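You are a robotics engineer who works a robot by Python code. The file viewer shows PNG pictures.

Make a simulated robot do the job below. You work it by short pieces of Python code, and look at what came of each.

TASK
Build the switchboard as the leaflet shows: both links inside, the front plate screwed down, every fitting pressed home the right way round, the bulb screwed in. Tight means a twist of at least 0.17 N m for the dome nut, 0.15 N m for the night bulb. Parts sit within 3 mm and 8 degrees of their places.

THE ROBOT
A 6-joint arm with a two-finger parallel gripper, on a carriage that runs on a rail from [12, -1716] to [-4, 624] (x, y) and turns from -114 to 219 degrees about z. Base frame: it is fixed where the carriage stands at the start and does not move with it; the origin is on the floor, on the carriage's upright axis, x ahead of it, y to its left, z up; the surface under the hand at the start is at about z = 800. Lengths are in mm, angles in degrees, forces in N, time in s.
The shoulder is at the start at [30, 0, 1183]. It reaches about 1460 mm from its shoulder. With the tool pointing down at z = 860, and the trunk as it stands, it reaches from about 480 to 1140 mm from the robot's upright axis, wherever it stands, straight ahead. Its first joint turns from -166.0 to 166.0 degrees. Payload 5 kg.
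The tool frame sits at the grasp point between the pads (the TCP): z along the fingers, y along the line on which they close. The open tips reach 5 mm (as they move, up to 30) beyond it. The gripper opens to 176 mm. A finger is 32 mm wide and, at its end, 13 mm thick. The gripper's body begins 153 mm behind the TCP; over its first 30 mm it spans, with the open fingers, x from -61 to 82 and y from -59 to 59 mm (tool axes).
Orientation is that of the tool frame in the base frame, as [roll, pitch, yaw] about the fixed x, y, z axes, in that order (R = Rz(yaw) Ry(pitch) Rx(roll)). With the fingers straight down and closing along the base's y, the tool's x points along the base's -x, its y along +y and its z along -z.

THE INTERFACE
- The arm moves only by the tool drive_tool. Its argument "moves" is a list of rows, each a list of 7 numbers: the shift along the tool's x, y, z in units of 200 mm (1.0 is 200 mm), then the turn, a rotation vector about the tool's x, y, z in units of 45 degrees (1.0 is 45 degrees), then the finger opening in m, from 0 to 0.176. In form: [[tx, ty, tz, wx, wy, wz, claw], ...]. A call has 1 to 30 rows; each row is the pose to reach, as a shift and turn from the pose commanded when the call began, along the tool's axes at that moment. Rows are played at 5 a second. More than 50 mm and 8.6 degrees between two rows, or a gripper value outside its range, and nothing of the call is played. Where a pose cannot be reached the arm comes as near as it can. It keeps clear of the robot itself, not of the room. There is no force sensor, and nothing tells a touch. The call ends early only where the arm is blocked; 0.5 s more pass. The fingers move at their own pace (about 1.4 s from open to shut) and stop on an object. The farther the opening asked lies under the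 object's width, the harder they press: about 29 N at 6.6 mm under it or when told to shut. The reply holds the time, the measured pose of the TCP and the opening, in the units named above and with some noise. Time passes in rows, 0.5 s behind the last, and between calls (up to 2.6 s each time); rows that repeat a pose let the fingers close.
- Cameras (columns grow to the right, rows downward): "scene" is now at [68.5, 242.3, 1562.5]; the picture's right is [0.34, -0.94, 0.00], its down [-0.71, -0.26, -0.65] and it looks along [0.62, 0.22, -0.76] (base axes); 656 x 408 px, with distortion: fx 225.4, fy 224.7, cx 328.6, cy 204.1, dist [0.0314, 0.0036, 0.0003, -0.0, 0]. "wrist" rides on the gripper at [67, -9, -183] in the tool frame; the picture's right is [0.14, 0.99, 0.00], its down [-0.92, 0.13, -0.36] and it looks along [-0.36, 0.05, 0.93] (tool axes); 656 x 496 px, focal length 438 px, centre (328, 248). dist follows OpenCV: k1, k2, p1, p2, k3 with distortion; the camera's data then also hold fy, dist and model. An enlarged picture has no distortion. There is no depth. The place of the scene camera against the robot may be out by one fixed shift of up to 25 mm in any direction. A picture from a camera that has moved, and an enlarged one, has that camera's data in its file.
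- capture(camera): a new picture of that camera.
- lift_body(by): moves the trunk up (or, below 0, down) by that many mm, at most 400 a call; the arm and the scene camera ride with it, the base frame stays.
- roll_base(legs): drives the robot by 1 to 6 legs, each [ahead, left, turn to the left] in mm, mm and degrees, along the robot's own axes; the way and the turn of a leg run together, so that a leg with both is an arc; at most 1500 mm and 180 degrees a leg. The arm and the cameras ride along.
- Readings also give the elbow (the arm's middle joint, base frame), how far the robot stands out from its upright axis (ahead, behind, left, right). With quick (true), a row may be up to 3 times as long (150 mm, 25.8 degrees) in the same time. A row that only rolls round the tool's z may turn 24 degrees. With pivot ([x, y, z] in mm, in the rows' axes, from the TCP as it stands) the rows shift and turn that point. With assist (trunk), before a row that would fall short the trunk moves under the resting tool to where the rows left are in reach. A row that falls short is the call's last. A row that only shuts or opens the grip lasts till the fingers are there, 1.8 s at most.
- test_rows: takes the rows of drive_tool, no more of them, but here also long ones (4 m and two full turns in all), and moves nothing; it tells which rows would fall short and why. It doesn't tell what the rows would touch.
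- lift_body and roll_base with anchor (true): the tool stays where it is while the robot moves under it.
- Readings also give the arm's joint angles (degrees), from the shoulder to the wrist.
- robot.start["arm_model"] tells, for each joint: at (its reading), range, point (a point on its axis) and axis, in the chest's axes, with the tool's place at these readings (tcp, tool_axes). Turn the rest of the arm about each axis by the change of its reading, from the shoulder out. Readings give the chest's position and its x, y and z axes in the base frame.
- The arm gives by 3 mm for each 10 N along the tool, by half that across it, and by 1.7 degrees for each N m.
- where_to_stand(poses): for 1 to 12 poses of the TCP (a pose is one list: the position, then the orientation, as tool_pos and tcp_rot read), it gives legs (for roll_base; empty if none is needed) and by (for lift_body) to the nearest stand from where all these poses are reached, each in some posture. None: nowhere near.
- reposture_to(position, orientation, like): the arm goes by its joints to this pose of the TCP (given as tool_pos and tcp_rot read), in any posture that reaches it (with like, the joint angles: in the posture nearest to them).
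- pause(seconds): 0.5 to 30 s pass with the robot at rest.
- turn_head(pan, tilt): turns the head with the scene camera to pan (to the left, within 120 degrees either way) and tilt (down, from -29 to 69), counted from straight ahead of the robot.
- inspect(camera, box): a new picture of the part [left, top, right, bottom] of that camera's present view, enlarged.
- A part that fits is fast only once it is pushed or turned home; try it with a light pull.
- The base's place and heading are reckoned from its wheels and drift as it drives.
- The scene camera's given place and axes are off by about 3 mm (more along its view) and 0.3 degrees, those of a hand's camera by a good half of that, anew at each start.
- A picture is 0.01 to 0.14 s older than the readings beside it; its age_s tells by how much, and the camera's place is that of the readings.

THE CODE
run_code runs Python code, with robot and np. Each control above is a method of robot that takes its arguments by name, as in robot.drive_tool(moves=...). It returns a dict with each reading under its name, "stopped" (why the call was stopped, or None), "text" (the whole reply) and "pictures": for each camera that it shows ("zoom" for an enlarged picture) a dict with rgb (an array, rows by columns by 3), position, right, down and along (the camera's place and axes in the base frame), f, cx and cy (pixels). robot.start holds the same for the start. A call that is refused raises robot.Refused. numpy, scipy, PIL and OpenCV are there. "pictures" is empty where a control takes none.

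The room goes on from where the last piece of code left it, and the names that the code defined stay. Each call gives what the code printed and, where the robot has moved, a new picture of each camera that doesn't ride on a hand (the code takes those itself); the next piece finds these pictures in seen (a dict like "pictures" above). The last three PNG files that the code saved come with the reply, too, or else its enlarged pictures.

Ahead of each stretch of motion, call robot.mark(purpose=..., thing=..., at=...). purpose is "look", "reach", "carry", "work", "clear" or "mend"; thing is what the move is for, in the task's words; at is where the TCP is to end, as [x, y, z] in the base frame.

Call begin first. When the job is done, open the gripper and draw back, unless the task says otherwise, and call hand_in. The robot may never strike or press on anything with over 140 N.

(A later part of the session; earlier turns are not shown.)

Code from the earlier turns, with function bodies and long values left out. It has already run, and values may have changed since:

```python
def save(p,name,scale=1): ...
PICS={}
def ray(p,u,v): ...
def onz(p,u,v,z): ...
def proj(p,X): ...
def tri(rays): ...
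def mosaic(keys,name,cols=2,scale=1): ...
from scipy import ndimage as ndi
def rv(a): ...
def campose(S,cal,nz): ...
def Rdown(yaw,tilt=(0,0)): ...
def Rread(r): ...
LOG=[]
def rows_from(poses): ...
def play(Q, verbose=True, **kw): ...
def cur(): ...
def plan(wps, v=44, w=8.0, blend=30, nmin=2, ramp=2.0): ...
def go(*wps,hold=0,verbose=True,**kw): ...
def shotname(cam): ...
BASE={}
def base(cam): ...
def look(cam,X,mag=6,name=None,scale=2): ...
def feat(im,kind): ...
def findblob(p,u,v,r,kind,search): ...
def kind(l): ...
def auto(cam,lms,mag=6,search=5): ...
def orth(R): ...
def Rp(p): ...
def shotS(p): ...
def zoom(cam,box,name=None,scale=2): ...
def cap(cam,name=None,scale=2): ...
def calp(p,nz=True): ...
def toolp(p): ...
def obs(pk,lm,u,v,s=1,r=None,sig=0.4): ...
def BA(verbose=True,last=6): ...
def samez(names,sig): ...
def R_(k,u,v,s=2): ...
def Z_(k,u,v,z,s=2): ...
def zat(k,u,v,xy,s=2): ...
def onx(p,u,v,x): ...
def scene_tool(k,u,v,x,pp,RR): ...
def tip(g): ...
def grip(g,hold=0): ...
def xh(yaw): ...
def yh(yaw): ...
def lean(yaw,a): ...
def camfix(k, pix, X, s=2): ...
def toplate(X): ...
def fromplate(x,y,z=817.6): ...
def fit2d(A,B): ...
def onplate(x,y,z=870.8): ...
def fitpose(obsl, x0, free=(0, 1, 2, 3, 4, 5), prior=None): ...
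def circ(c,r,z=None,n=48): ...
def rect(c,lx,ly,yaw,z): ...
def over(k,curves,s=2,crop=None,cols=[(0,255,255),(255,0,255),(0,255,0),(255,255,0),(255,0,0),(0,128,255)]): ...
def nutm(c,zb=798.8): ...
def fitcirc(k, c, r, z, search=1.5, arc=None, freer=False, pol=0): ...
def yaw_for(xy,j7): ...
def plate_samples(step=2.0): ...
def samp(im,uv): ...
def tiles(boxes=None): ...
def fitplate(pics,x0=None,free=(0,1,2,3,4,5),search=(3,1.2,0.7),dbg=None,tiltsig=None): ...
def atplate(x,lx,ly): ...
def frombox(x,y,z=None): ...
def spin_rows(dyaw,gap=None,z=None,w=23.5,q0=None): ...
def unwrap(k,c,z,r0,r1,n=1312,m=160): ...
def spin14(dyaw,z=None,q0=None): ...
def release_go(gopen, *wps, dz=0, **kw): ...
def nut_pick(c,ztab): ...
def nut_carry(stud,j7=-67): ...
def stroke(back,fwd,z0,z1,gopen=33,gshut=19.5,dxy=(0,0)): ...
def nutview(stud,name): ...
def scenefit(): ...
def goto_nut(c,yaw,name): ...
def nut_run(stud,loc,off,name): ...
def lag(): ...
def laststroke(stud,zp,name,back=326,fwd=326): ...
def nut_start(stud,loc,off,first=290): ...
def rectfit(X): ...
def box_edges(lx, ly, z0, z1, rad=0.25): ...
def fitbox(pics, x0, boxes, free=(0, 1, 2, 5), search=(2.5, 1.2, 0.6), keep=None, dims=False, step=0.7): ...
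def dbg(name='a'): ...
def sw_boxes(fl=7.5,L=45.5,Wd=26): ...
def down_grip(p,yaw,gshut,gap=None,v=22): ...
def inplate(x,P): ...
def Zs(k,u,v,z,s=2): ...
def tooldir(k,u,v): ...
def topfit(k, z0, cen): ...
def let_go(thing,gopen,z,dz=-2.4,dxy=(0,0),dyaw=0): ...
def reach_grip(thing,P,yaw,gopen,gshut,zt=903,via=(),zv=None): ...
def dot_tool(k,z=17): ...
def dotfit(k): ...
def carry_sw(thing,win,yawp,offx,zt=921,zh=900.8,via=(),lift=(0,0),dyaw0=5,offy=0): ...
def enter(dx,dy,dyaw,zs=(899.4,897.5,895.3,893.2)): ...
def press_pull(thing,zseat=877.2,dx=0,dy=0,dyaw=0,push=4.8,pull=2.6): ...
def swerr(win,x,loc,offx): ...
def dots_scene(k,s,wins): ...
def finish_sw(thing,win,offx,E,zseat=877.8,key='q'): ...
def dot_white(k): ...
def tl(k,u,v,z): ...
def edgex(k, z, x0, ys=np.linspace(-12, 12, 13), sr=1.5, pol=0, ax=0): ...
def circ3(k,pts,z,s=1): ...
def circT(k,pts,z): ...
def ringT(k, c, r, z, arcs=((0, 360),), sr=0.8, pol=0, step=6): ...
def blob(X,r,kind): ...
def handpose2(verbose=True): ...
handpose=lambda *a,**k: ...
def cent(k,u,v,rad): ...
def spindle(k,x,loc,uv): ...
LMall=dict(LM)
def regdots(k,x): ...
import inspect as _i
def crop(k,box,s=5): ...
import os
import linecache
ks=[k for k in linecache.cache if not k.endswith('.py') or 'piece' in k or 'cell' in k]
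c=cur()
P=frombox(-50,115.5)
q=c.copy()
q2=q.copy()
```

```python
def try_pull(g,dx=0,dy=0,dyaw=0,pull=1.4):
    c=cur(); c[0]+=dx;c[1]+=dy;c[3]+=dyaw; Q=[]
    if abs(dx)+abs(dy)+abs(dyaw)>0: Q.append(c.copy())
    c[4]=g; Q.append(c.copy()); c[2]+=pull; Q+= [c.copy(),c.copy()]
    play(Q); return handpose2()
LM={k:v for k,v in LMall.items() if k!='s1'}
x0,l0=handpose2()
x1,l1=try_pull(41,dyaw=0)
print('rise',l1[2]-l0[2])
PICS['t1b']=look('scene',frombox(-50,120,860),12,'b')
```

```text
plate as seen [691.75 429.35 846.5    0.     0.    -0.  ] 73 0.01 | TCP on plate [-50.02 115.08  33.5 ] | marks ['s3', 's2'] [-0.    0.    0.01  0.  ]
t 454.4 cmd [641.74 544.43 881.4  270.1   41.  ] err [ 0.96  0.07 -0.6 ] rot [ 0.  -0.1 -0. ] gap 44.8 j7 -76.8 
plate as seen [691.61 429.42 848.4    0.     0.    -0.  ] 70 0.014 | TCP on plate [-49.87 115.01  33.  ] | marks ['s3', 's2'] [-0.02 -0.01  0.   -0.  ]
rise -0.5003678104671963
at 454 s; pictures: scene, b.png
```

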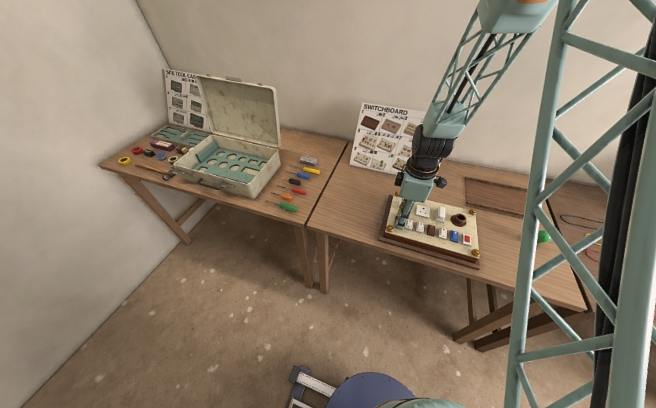

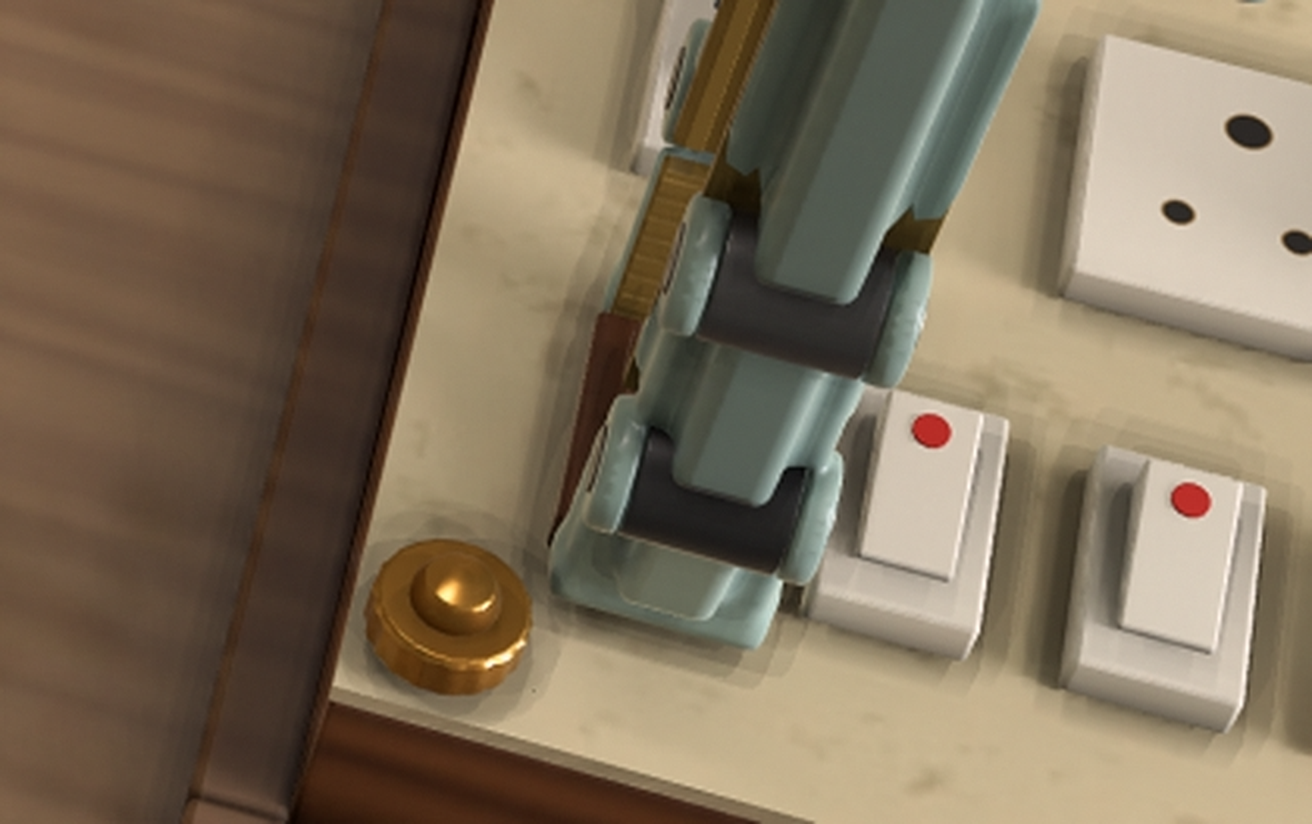

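```python
def hop(thing0,thing1,zn,gopen0,Pp,z1,yaw1,gopen1,zt,purpose='mend'):
    c=cur(); P=frombox(*Pp)
    robot.mark(purpose='clear',thing=thing0,at=[float(c[0]),float(c[1]),float(zt)])
    q=c.copy(); q[2]=zn; q2=q.copy(); q2[4]=gopen0
    play([q,q2])
    robot.mark(purpose=purpose,thing=thing1,at=[float(P[0]),float(P[1]),float(z1)])
    go([c[0],c[1],zt,c[3],gopen0],[P[0],P[1],zt,yaw1,gopen1],[P[0],P[1],z1,yaw1,gopen1],blend=12,v=36,ramp=2.5)
hop('brown switch 1','socket',879.7,53,(35,36),880.5,270.1,63,908)
LM=dict(LMall); x0,l0=handpose2()
zoom('wrist',[180,100,480,327],'a'); PICS['t2a']=look('scene',frombox(35,36,860),12,'b')
```

```text
t 455.3 cmd [641.74 544.43 879.7  270.1   53.  ] err [1.06 0.17 1.2 ] rot [ 0.  -0.1 -0. ] gap 53.1 j7 -76.8 
t 457.2 cmd [726.85 465.05 880.5  270.1   63.  ] err [-0.25 -0.45  1.2 ] rot [0.1 0.  0.1] gap 62.0 j7 -85.0 
plate as seen [691.83 430.04 846.1    0.     0.    -0.03] 108 0.028 | TCP on plate [35.   35.02 34.4 ] | marks ['s5', 's4', 's3', 's1'] [-0.36 -0.14  0.   -0.03 -0.21  0.02 -0.22 -0.07]
at 457 s; pictures: scene, a.png, b.png
```

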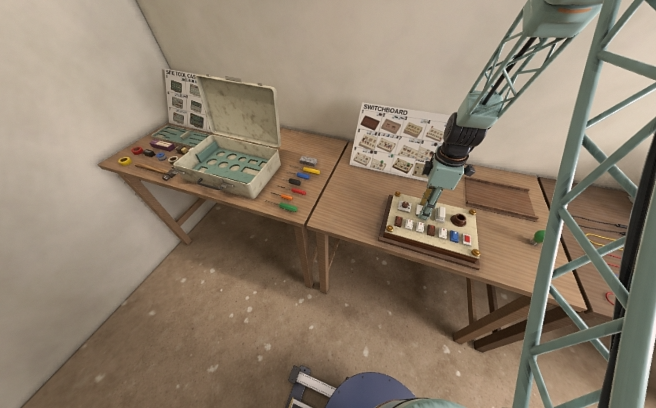

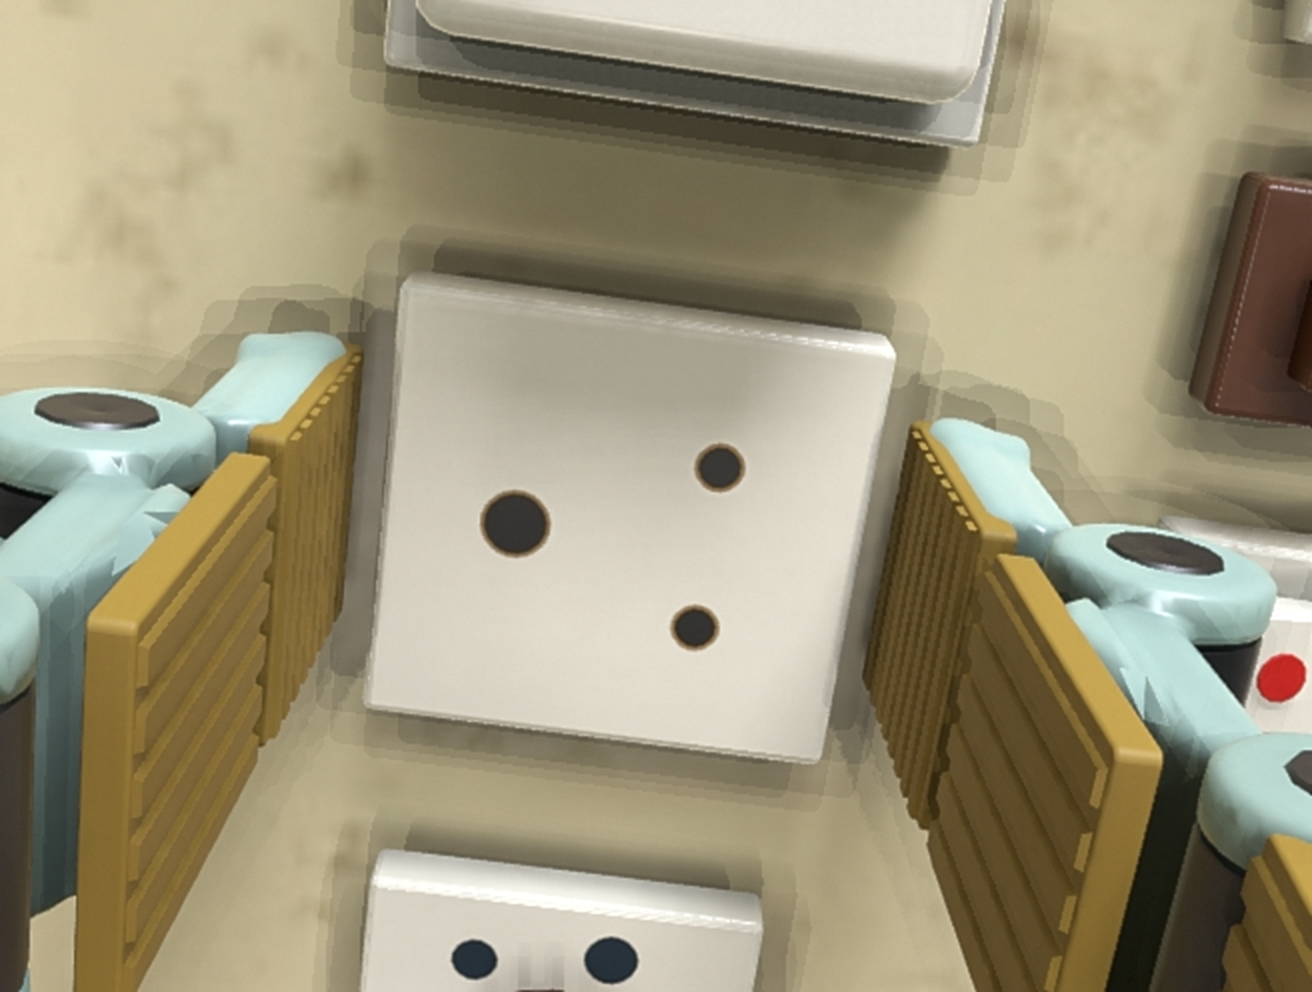

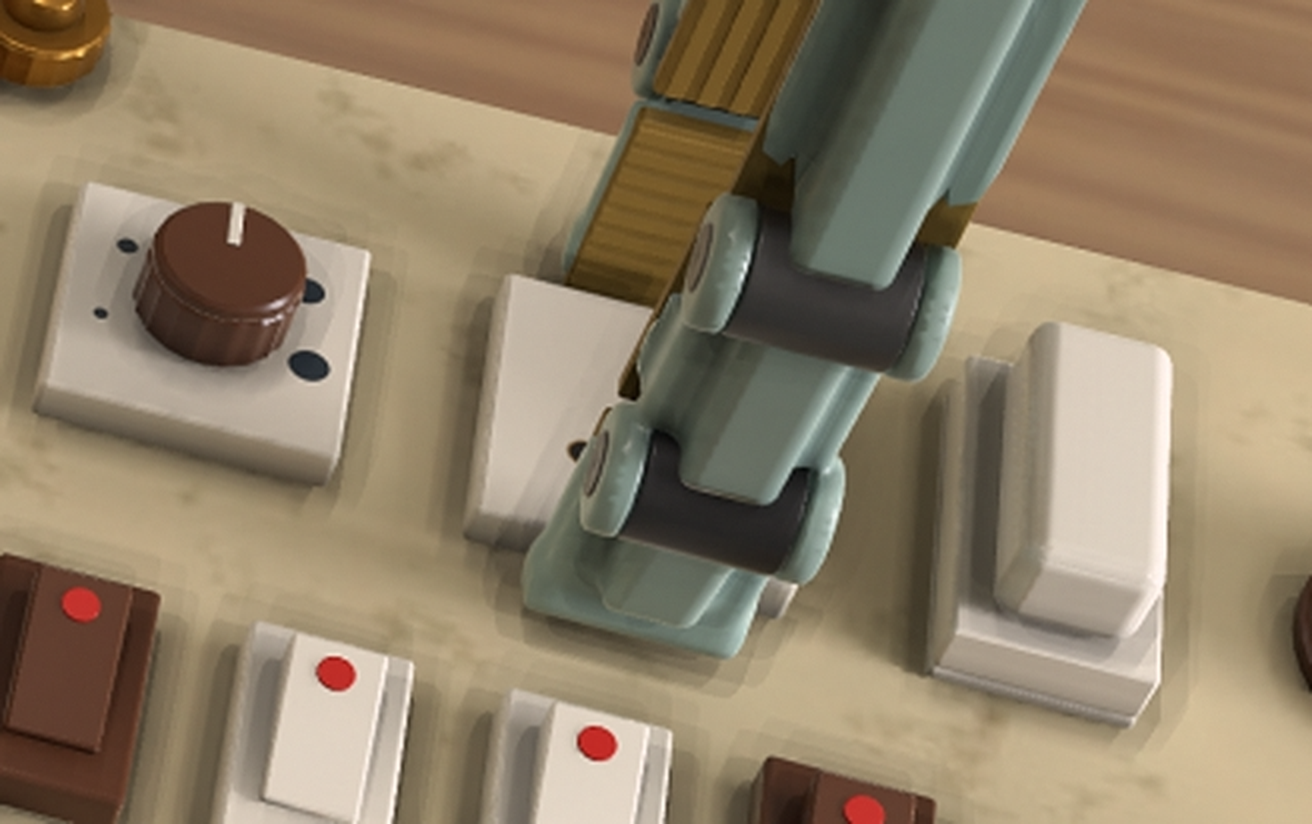

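```python
x1,l1=try_pull(51,pull=1.2)
print('rise',l1[2]-l0[2])
PICS['t2b']=look('scene',frombox(35,36,860),12,'b')
mosaic([crop(k,(215,190,415,340),4) for k in ['t2a','t2b']],'a',cols=2); os.remove('b.png')
```

```text
t 458.4 cmd [726.85 465.05 881.7  270.1   51.  ] err [ 0.85 -0.15  1.7 ] rot [ 0.2 -0.1  0.1] gap 54.7 j7 -85.0 
plate as seen [691.85 429.25 846.04   0.     0.    -0.08] 109 0.02 | TCP on plate [34.95 35.84 35.66] | marks ['s5', 's4', 's3'] [-0.13 -0.1   0.16  0.04 -0.07  0.07]
rise 1.2577418478023148
at 458 s; pictures: scene, a.png
```

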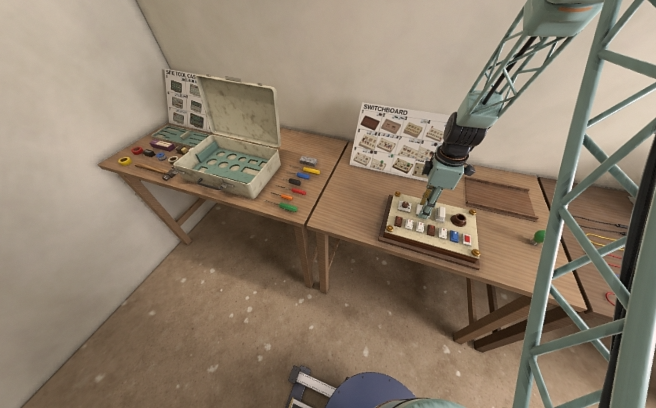

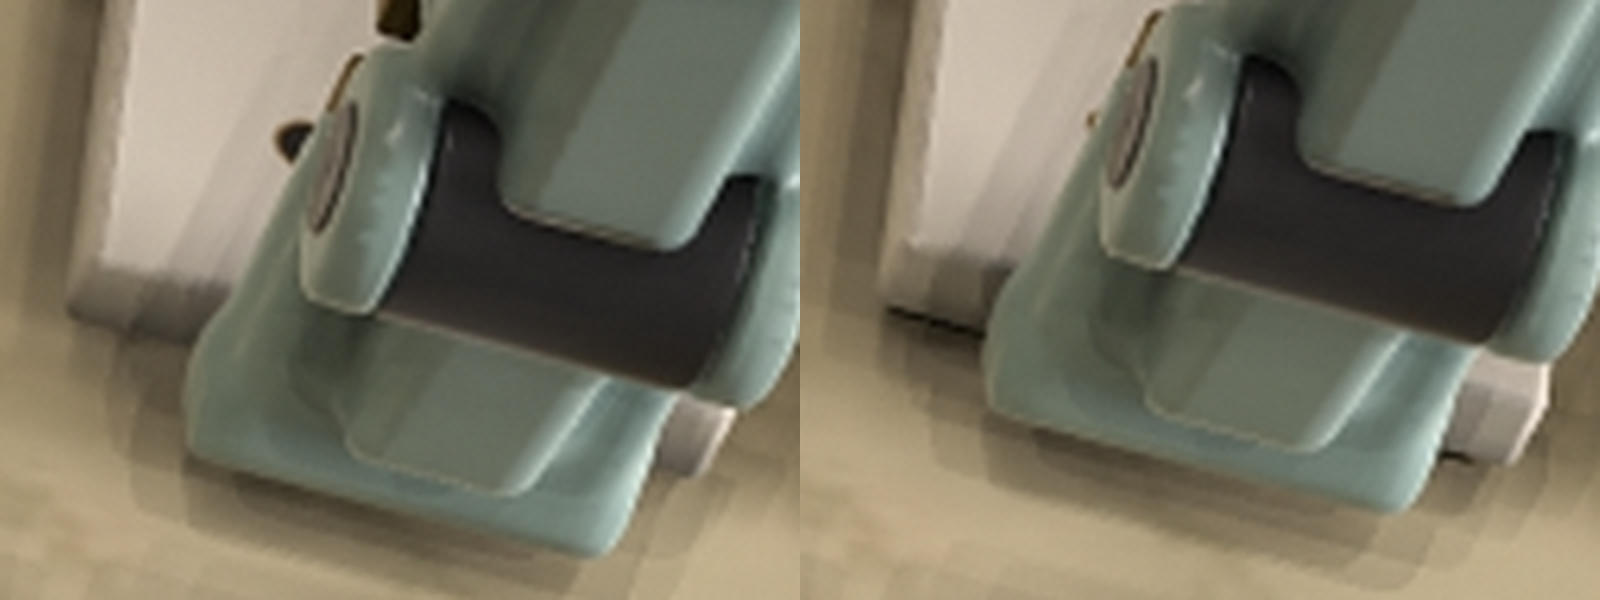

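```python
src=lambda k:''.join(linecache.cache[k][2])
import re
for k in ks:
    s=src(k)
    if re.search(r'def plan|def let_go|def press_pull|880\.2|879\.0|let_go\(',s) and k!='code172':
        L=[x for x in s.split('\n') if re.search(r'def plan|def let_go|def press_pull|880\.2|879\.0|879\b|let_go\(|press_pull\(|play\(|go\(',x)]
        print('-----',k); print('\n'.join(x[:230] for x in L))
```

```text
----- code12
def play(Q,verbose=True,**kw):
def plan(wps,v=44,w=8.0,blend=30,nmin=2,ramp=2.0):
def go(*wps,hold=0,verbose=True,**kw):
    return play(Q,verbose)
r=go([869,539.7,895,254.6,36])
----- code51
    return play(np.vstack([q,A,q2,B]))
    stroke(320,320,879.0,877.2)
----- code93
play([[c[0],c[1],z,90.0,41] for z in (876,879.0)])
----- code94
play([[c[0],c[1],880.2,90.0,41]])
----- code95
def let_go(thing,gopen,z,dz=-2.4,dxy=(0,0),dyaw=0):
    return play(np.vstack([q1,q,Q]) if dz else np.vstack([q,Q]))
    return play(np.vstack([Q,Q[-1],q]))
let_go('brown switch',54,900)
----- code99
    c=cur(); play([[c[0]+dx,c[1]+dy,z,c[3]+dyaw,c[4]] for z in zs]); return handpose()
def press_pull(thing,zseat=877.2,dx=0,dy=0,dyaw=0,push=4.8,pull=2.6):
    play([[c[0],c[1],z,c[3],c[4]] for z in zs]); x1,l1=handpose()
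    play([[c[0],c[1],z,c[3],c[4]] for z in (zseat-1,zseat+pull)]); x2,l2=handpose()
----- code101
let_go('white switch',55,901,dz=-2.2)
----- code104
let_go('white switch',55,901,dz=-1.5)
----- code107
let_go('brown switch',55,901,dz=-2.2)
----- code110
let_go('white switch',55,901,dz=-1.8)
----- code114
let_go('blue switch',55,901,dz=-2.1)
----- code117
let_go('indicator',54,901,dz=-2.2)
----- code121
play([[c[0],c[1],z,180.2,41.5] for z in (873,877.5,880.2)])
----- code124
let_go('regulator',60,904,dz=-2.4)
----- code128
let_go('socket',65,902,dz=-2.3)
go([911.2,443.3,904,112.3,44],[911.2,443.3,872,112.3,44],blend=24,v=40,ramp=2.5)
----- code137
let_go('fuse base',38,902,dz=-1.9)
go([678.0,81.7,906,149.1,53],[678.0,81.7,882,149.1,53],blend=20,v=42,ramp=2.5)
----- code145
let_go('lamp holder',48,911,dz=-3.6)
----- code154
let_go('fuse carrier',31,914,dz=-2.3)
at 458 s; pictures: none, as the robot has not moved
```

```python
print(PICS['a']['shot'],PICS['a']['rgb'].shape, len(LOG))
def blobin(p,X,r,kind,ext=2.2):
    q=calp(p,False); im=np.asarray(p['rgb']).astype(np.float32); res=0.05; n=int((r+ext)/res); g=np.arange(-n,n+1)*res; GX,GY=np.meshgrid(g,g)
    T=samp(im,proj(q,np.c_[GX.ravel()+X[0],GY.ravel()+X[1],np.full(GX.size,X[2])]).reshape(2*n+1,2*n+1,2))
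    v={'w':T[...,0],'r':(T[...,0]-T[...,1])/(T[...,0]+T[...,1]+1),'k':-T[...,2]}[kind]
    c0=np.median(v[n-10:n+10,n-10:n+10]); bg=np.median(v[np.hypot(GX,GY)>r+ext-0.4]); m=v>(c0+bg)/2; lab,_=ndi.label(m); m=ndi.binary_fill_holes(lab==lab[n,n])
    return np.array([X[0]+GX[m].mean(),X[1]+GY[m].mean(),X[2]]),np.sqrt(m.sum()/np.pi)*res
pa=PICS['a']; print(x0)
for (u,v,r) in [(515,523,4),(719,467,2.8),(694,627,2.8)]:
    q=calp(pa,False); o,d=ray(q,u/2,v/2); X=o+d*(x0[2]+8.2-o[2])/d[2]
    B,rr=blobin(pa,X,r,'k'); print(inplate(x0,B),rr)
x1,l1=handpose2()
pb=zoom('wrist',[180,100,480,327],'b')
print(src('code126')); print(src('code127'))
```

```text
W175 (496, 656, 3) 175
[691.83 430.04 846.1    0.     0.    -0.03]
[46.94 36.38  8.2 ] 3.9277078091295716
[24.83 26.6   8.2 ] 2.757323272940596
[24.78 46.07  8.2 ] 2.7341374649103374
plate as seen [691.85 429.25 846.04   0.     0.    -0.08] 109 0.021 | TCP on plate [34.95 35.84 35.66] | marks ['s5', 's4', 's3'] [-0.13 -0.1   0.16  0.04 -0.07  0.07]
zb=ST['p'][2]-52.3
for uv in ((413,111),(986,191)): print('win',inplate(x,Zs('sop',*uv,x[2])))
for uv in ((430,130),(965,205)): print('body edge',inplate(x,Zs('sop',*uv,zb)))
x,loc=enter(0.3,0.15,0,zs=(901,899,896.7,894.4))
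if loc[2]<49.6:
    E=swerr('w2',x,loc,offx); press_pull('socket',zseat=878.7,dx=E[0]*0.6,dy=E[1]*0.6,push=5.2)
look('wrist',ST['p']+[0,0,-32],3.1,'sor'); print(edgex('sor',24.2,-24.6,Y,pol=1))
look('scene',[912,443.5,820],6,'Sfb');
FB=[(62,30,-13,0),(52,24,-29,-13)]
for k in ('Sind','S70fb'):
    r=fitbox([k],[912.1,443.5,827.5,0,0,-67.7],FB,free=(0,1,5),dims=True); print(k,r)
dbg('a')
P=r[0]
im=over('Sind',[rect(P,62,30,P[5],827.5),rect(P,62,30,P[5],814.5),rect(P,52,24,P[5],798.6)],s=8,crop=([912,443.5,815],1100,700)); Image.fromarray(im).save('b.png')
at 458 s; pictures: b.png
```

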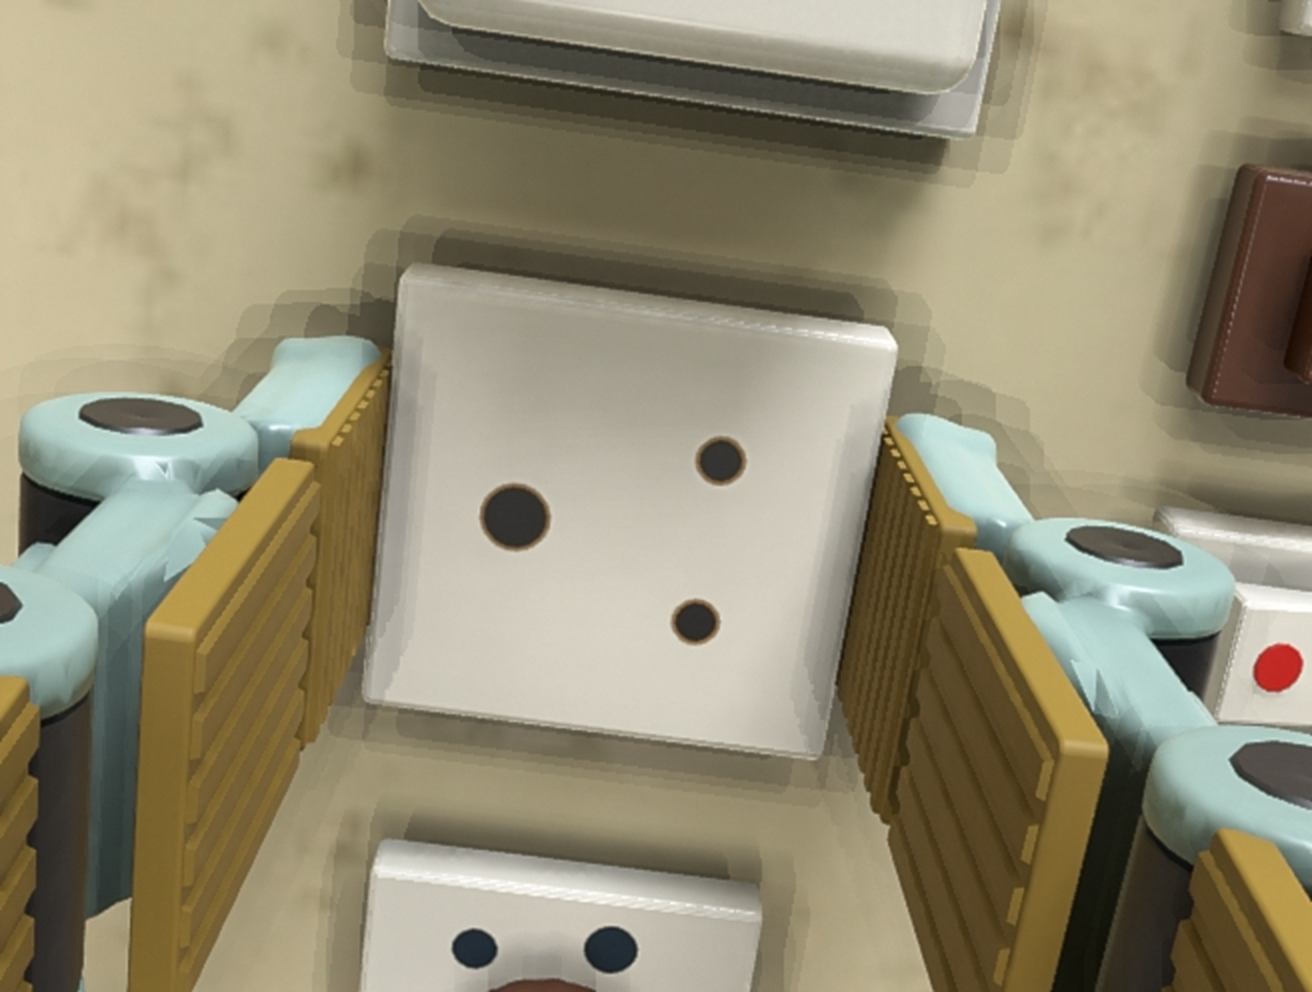

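```python
mosaic(['sop','sor','rgr','rgr2','rgr3','rgr4'],'a',cols=3)
print([(k,PICS[k].get('shot'),round(PICS[k]['f'])) for k in ['sop','sor','rgr','rgr2','rgr3','rgr4','S7a','S8a','S9a','S12a','S15a','S15b','S17a','W7a','W8a','W9a','W13a','W17a','W17b','W17c','W17d','W17e','W17f','W19a','S20a','S20b']])
print(sorted([k for k in BASE],key=lambda s:(s[0],int(re.sub(r'\D','',s) or 0))))
mosaic(['S15b','S17a','W17a','W17b','W17c','W17d','W17e','W17f','S20a'],'b',cols=3)
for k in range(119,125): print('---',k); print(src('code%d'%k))
```

```text
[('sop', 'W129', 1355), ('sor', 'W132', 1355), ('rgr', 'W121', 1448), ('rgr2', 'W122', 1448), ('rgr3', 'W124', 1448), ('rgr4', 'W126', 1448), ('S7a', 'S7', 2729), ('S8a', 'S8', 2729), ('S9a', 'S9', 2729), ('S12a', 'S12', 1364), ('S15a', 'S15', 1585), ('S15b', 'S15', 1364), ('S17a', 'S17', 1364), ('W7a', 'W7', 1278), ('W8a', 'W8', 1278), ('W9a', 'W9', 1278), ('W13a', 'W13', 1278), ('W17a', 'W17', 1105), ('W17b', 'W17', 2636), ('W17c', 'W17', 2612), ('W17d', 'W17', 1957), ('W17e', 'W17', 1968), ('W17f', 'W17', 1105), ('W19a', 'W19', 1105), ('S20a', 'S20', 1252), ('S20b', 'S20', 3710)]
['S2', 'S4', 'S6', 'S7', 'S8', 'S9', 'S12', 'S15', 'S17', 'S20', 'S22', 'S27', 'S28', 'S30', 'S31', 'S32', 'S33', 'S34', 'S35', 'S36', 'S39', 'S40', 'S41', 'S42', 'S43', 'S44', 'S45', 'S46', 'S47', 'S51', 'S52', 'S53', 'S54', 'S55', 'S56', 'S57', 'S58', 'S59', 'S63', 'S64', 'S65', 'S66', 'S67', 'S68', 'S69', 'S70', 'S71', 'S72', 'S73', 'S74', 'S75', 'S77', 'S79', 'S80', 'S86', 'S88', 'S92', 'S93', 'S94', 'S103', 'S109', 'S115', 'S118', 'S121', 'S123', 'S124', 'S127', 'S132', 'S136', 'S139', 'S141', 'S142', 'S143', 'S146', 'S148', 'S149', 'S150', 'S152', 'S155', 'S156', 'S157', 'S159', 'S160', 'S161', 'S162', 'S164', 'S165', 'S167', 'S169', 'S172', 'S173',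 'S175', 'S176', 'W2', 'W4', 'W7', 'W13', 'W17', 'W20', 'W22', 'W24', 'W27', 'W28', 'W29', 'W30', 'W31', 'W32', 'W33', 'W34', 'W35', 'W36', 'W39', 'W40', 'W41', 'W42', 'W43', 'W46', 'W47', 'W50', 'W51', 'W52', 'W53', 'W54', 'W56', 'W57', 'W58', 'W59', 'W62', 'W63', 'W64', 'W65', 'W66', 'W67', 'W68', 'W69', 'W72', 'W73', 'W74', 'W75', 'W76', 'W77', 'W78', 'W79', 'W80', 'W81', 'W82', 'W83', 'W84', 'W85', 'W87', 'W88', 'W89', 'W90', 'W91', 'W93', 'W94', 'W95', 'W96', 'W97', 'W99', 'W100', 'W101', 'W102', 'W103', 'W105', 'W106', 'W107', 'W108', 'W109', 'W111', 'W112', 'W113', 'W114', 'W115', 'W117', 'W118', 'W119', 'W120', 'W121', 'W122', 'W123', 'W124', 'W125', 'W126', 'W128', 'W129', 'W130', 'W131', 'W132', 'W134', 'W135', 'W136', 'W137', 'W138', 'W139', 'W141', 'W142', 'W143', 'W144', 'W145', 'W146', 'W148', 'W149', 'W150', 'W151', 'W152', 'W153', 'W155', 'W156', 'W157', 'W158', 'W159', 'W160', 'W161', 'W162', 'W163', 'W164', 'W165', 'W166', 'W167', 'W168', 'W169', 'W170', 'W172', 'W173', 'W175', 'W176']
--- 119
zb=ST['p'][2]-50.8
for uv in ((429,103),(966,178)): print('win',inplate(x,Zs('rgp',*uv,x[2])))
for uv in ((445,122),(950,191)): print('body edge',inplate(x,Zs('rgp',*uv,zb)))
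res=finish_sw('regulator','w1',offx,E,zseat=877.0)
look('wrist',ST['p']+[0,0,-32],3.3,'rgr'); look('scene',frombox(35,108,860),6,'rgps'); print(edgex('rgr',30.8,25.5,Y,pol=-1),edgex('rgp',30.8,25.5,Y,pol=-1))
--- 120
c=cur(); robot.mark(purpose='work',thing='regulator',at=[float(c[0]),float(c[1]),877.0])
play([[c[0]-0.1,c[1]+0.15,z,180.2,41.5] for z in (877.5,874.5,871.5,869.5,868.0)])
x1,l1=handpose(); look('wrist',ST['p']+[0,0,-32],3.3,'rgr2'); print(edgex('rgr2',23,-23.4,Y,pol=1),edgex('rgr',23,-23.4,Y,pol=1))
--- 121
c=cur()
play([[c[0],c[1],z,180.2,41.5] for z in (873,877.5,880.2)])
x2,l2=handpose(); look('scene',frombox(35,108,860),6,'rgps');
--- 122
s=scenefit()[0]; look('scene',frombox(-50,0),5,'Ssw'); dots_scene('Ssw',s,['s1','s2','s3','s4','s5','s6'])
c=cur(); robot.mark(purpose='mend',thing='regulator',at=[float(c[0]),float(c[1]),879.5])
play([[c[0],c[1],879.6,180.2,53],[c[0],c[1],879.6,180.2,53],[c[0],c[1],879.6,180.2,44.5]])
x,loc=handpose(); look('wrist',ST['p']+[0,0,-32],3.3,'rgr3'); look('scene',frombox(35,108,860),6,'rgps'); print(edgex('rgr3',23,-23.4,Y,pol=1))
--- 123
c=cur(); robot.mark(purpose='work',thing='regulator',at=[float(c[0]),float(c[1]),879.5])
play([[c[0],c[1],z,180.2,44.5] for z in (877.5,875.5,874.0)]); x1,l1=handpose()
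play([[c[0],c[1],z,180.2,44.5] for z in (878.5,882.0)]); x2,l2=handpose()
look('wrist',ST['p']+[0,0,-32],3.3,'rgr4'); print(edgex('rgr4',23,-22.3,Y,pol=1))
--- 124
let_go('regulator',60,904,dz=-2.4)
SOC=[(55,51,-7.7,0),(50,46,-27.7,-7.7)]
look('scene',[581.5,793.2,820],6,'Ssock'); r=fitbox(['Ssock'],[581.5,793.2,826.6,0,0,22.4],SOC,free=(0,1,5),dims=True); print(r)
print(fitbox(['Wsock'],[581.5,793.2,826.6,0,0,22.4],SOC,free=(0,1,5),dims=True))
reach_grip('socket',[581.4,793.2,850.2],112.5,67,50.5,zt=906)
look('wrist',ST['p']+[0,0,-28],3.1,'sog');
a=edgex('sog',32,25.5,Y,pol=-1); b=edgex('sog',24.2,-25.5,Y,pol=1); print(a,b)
at 458 s; pictures: a.png, b.png
```

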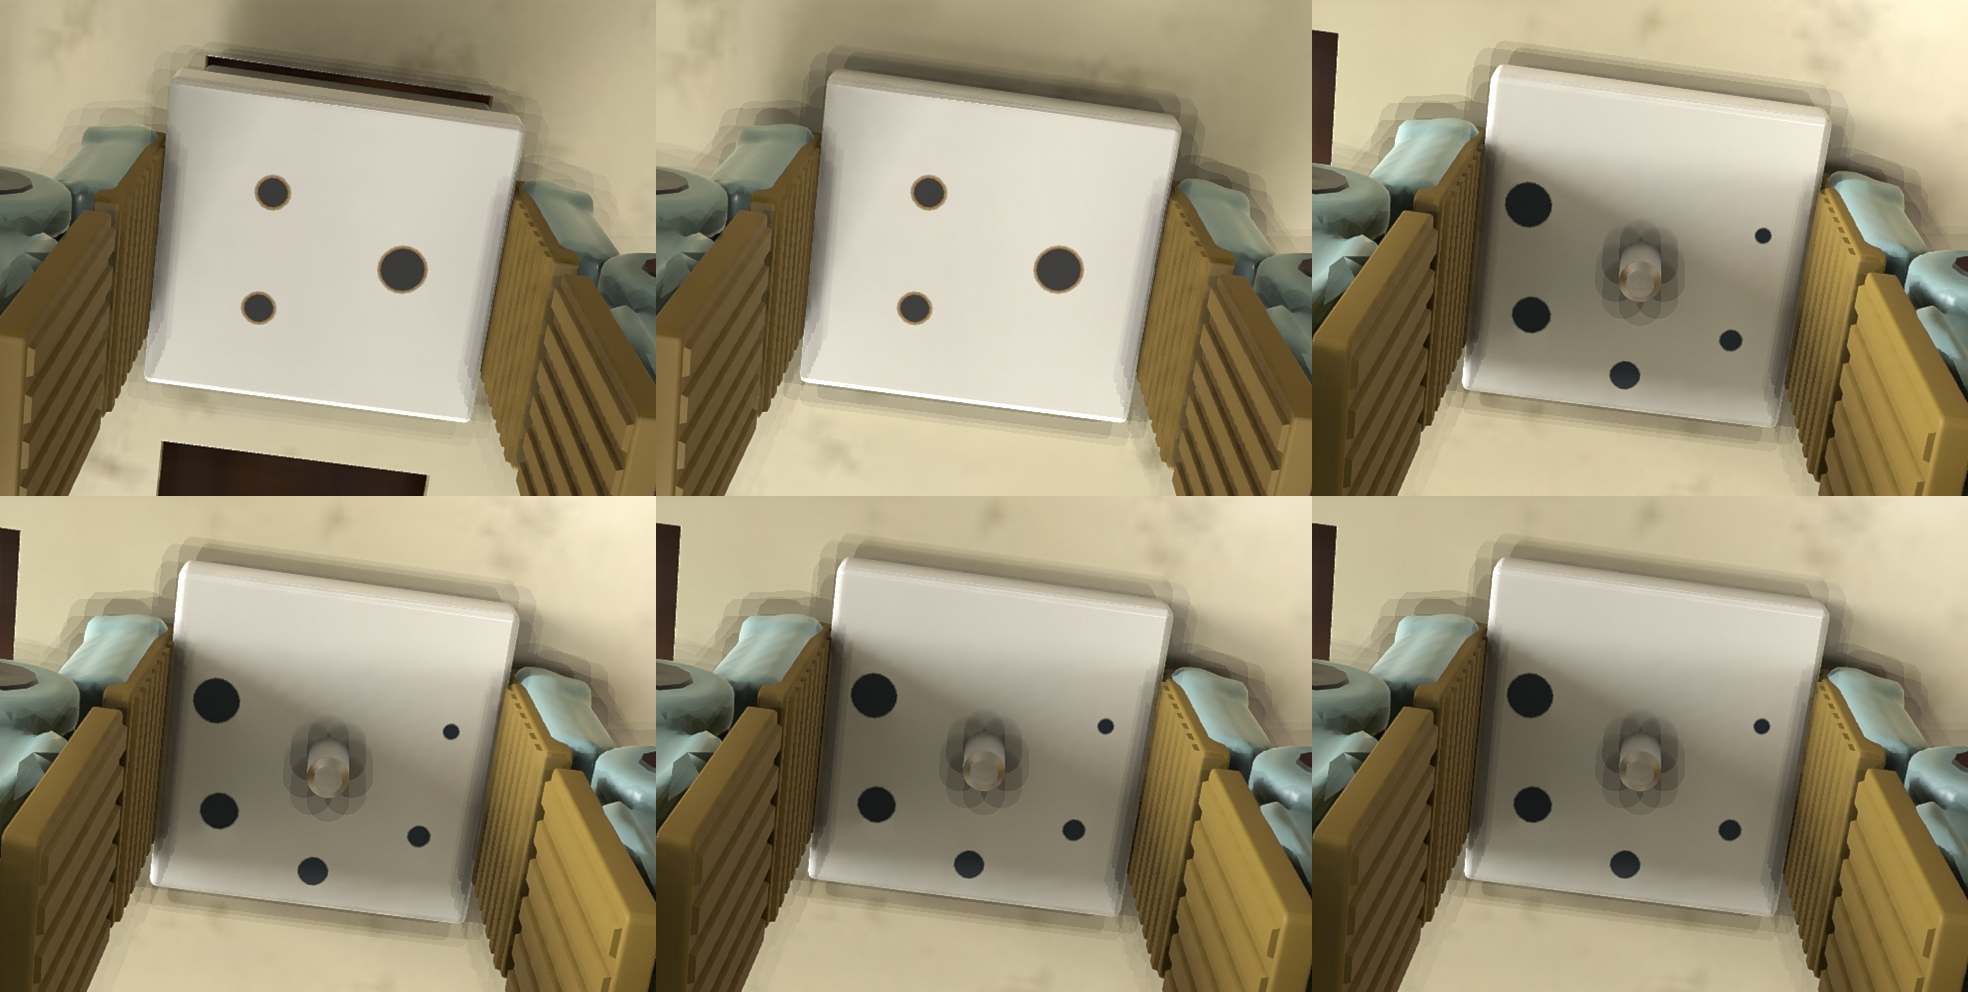

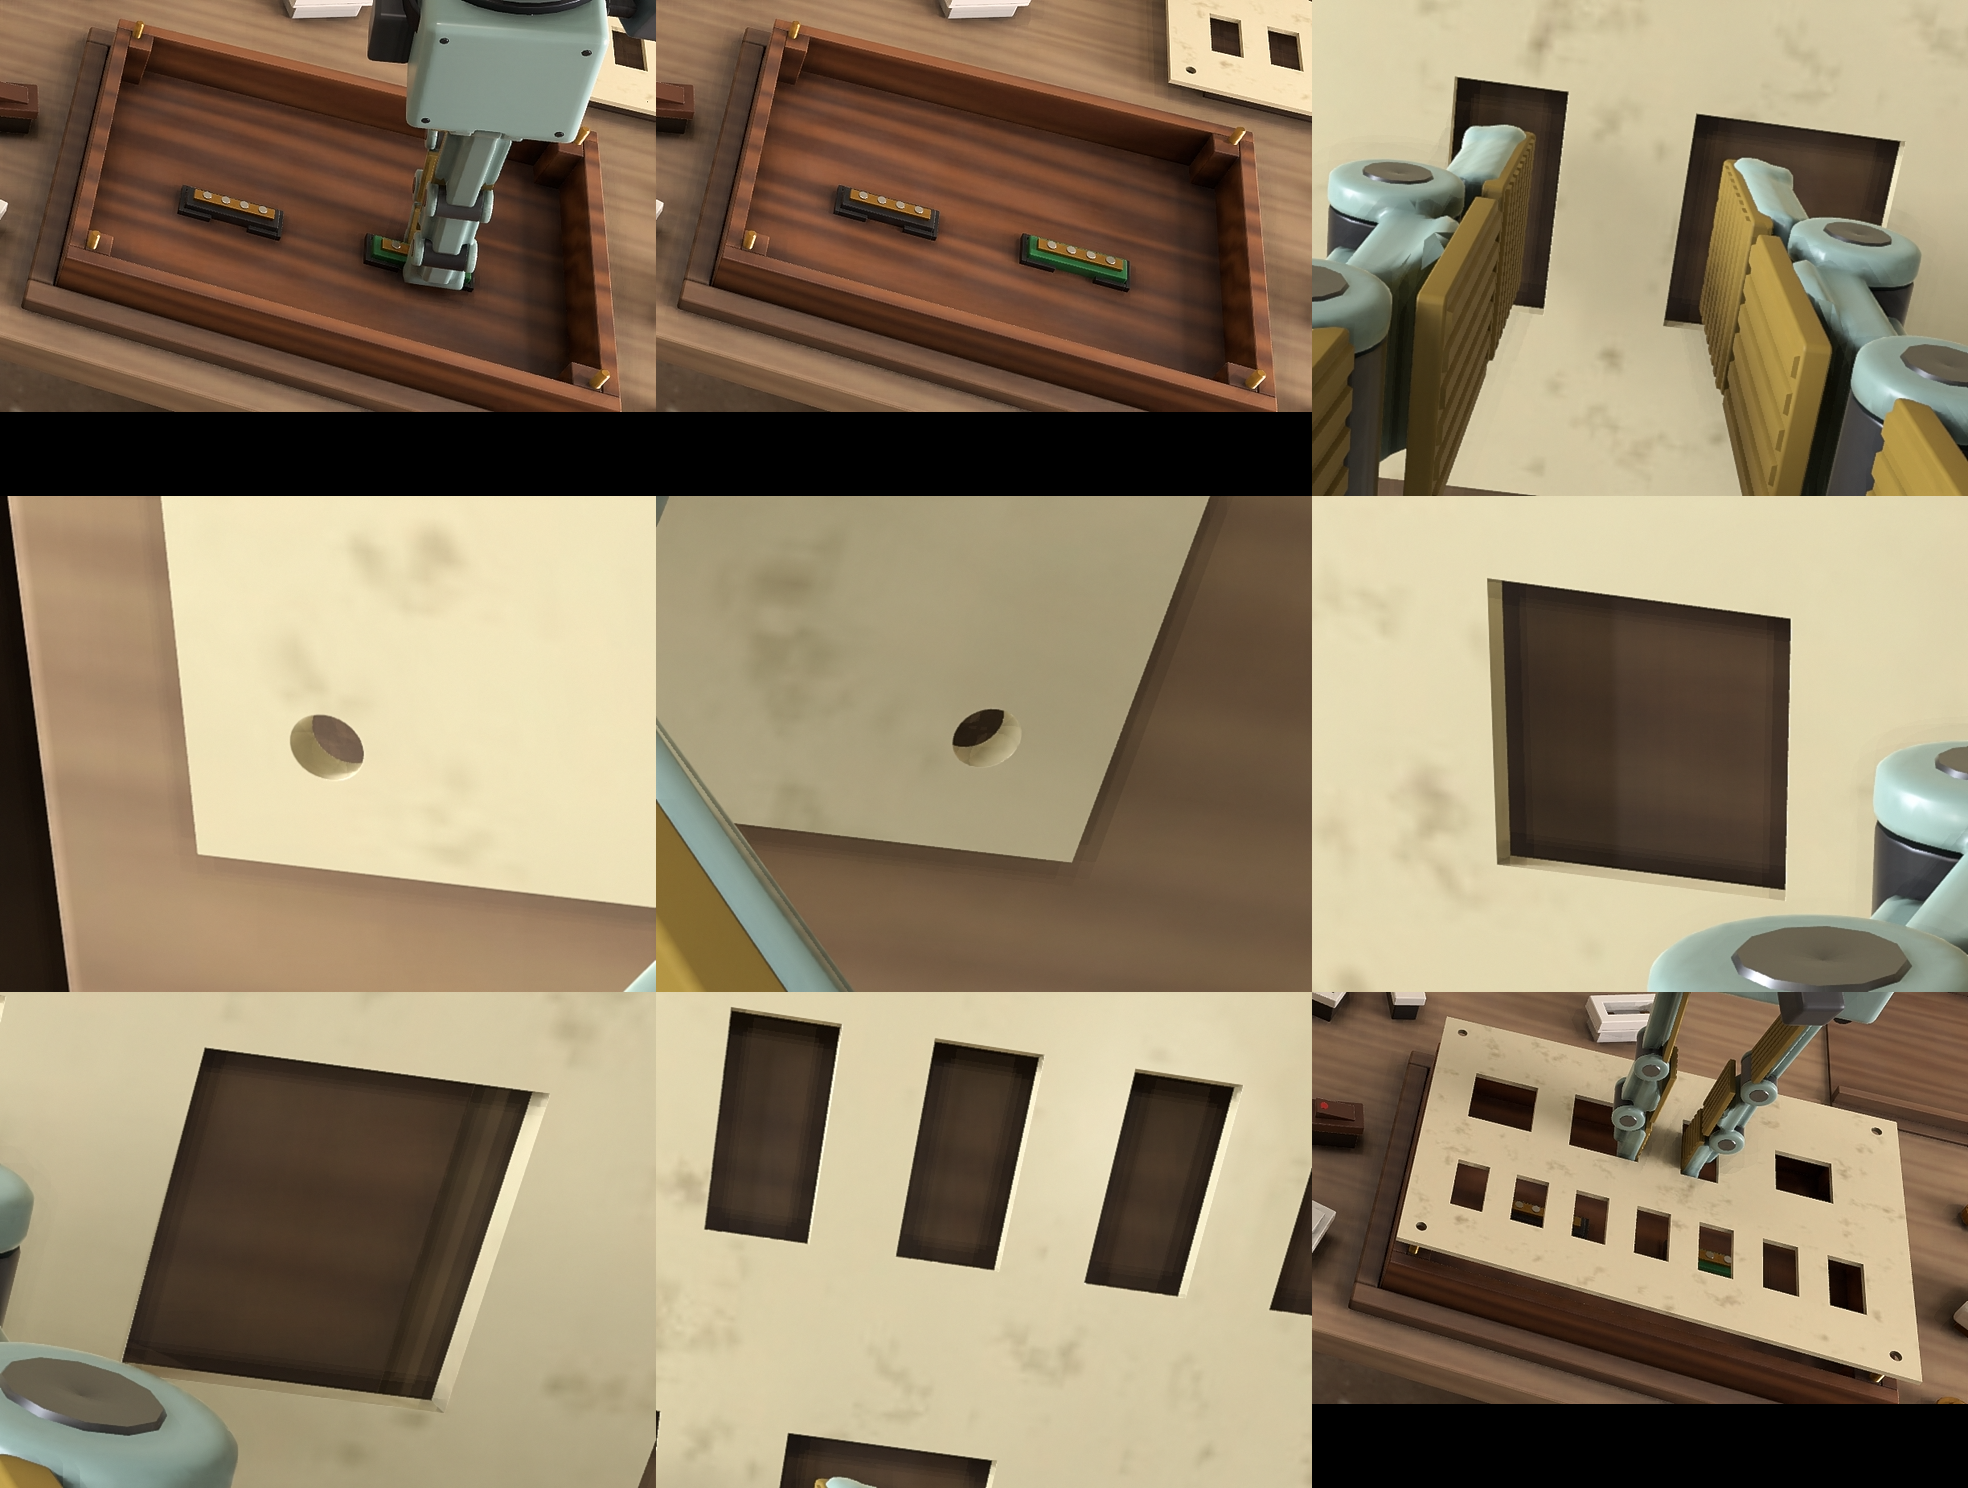

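```python
for k in ['W131','W132','W175']: save(BASE[k],k+'.png',2) if False else None
mosaic([BASE[k]['rgb'] for k in ['W132','W175','W126','W157']],'a',cols=2)
```

```text
at 458 s; pictures: a.png
```

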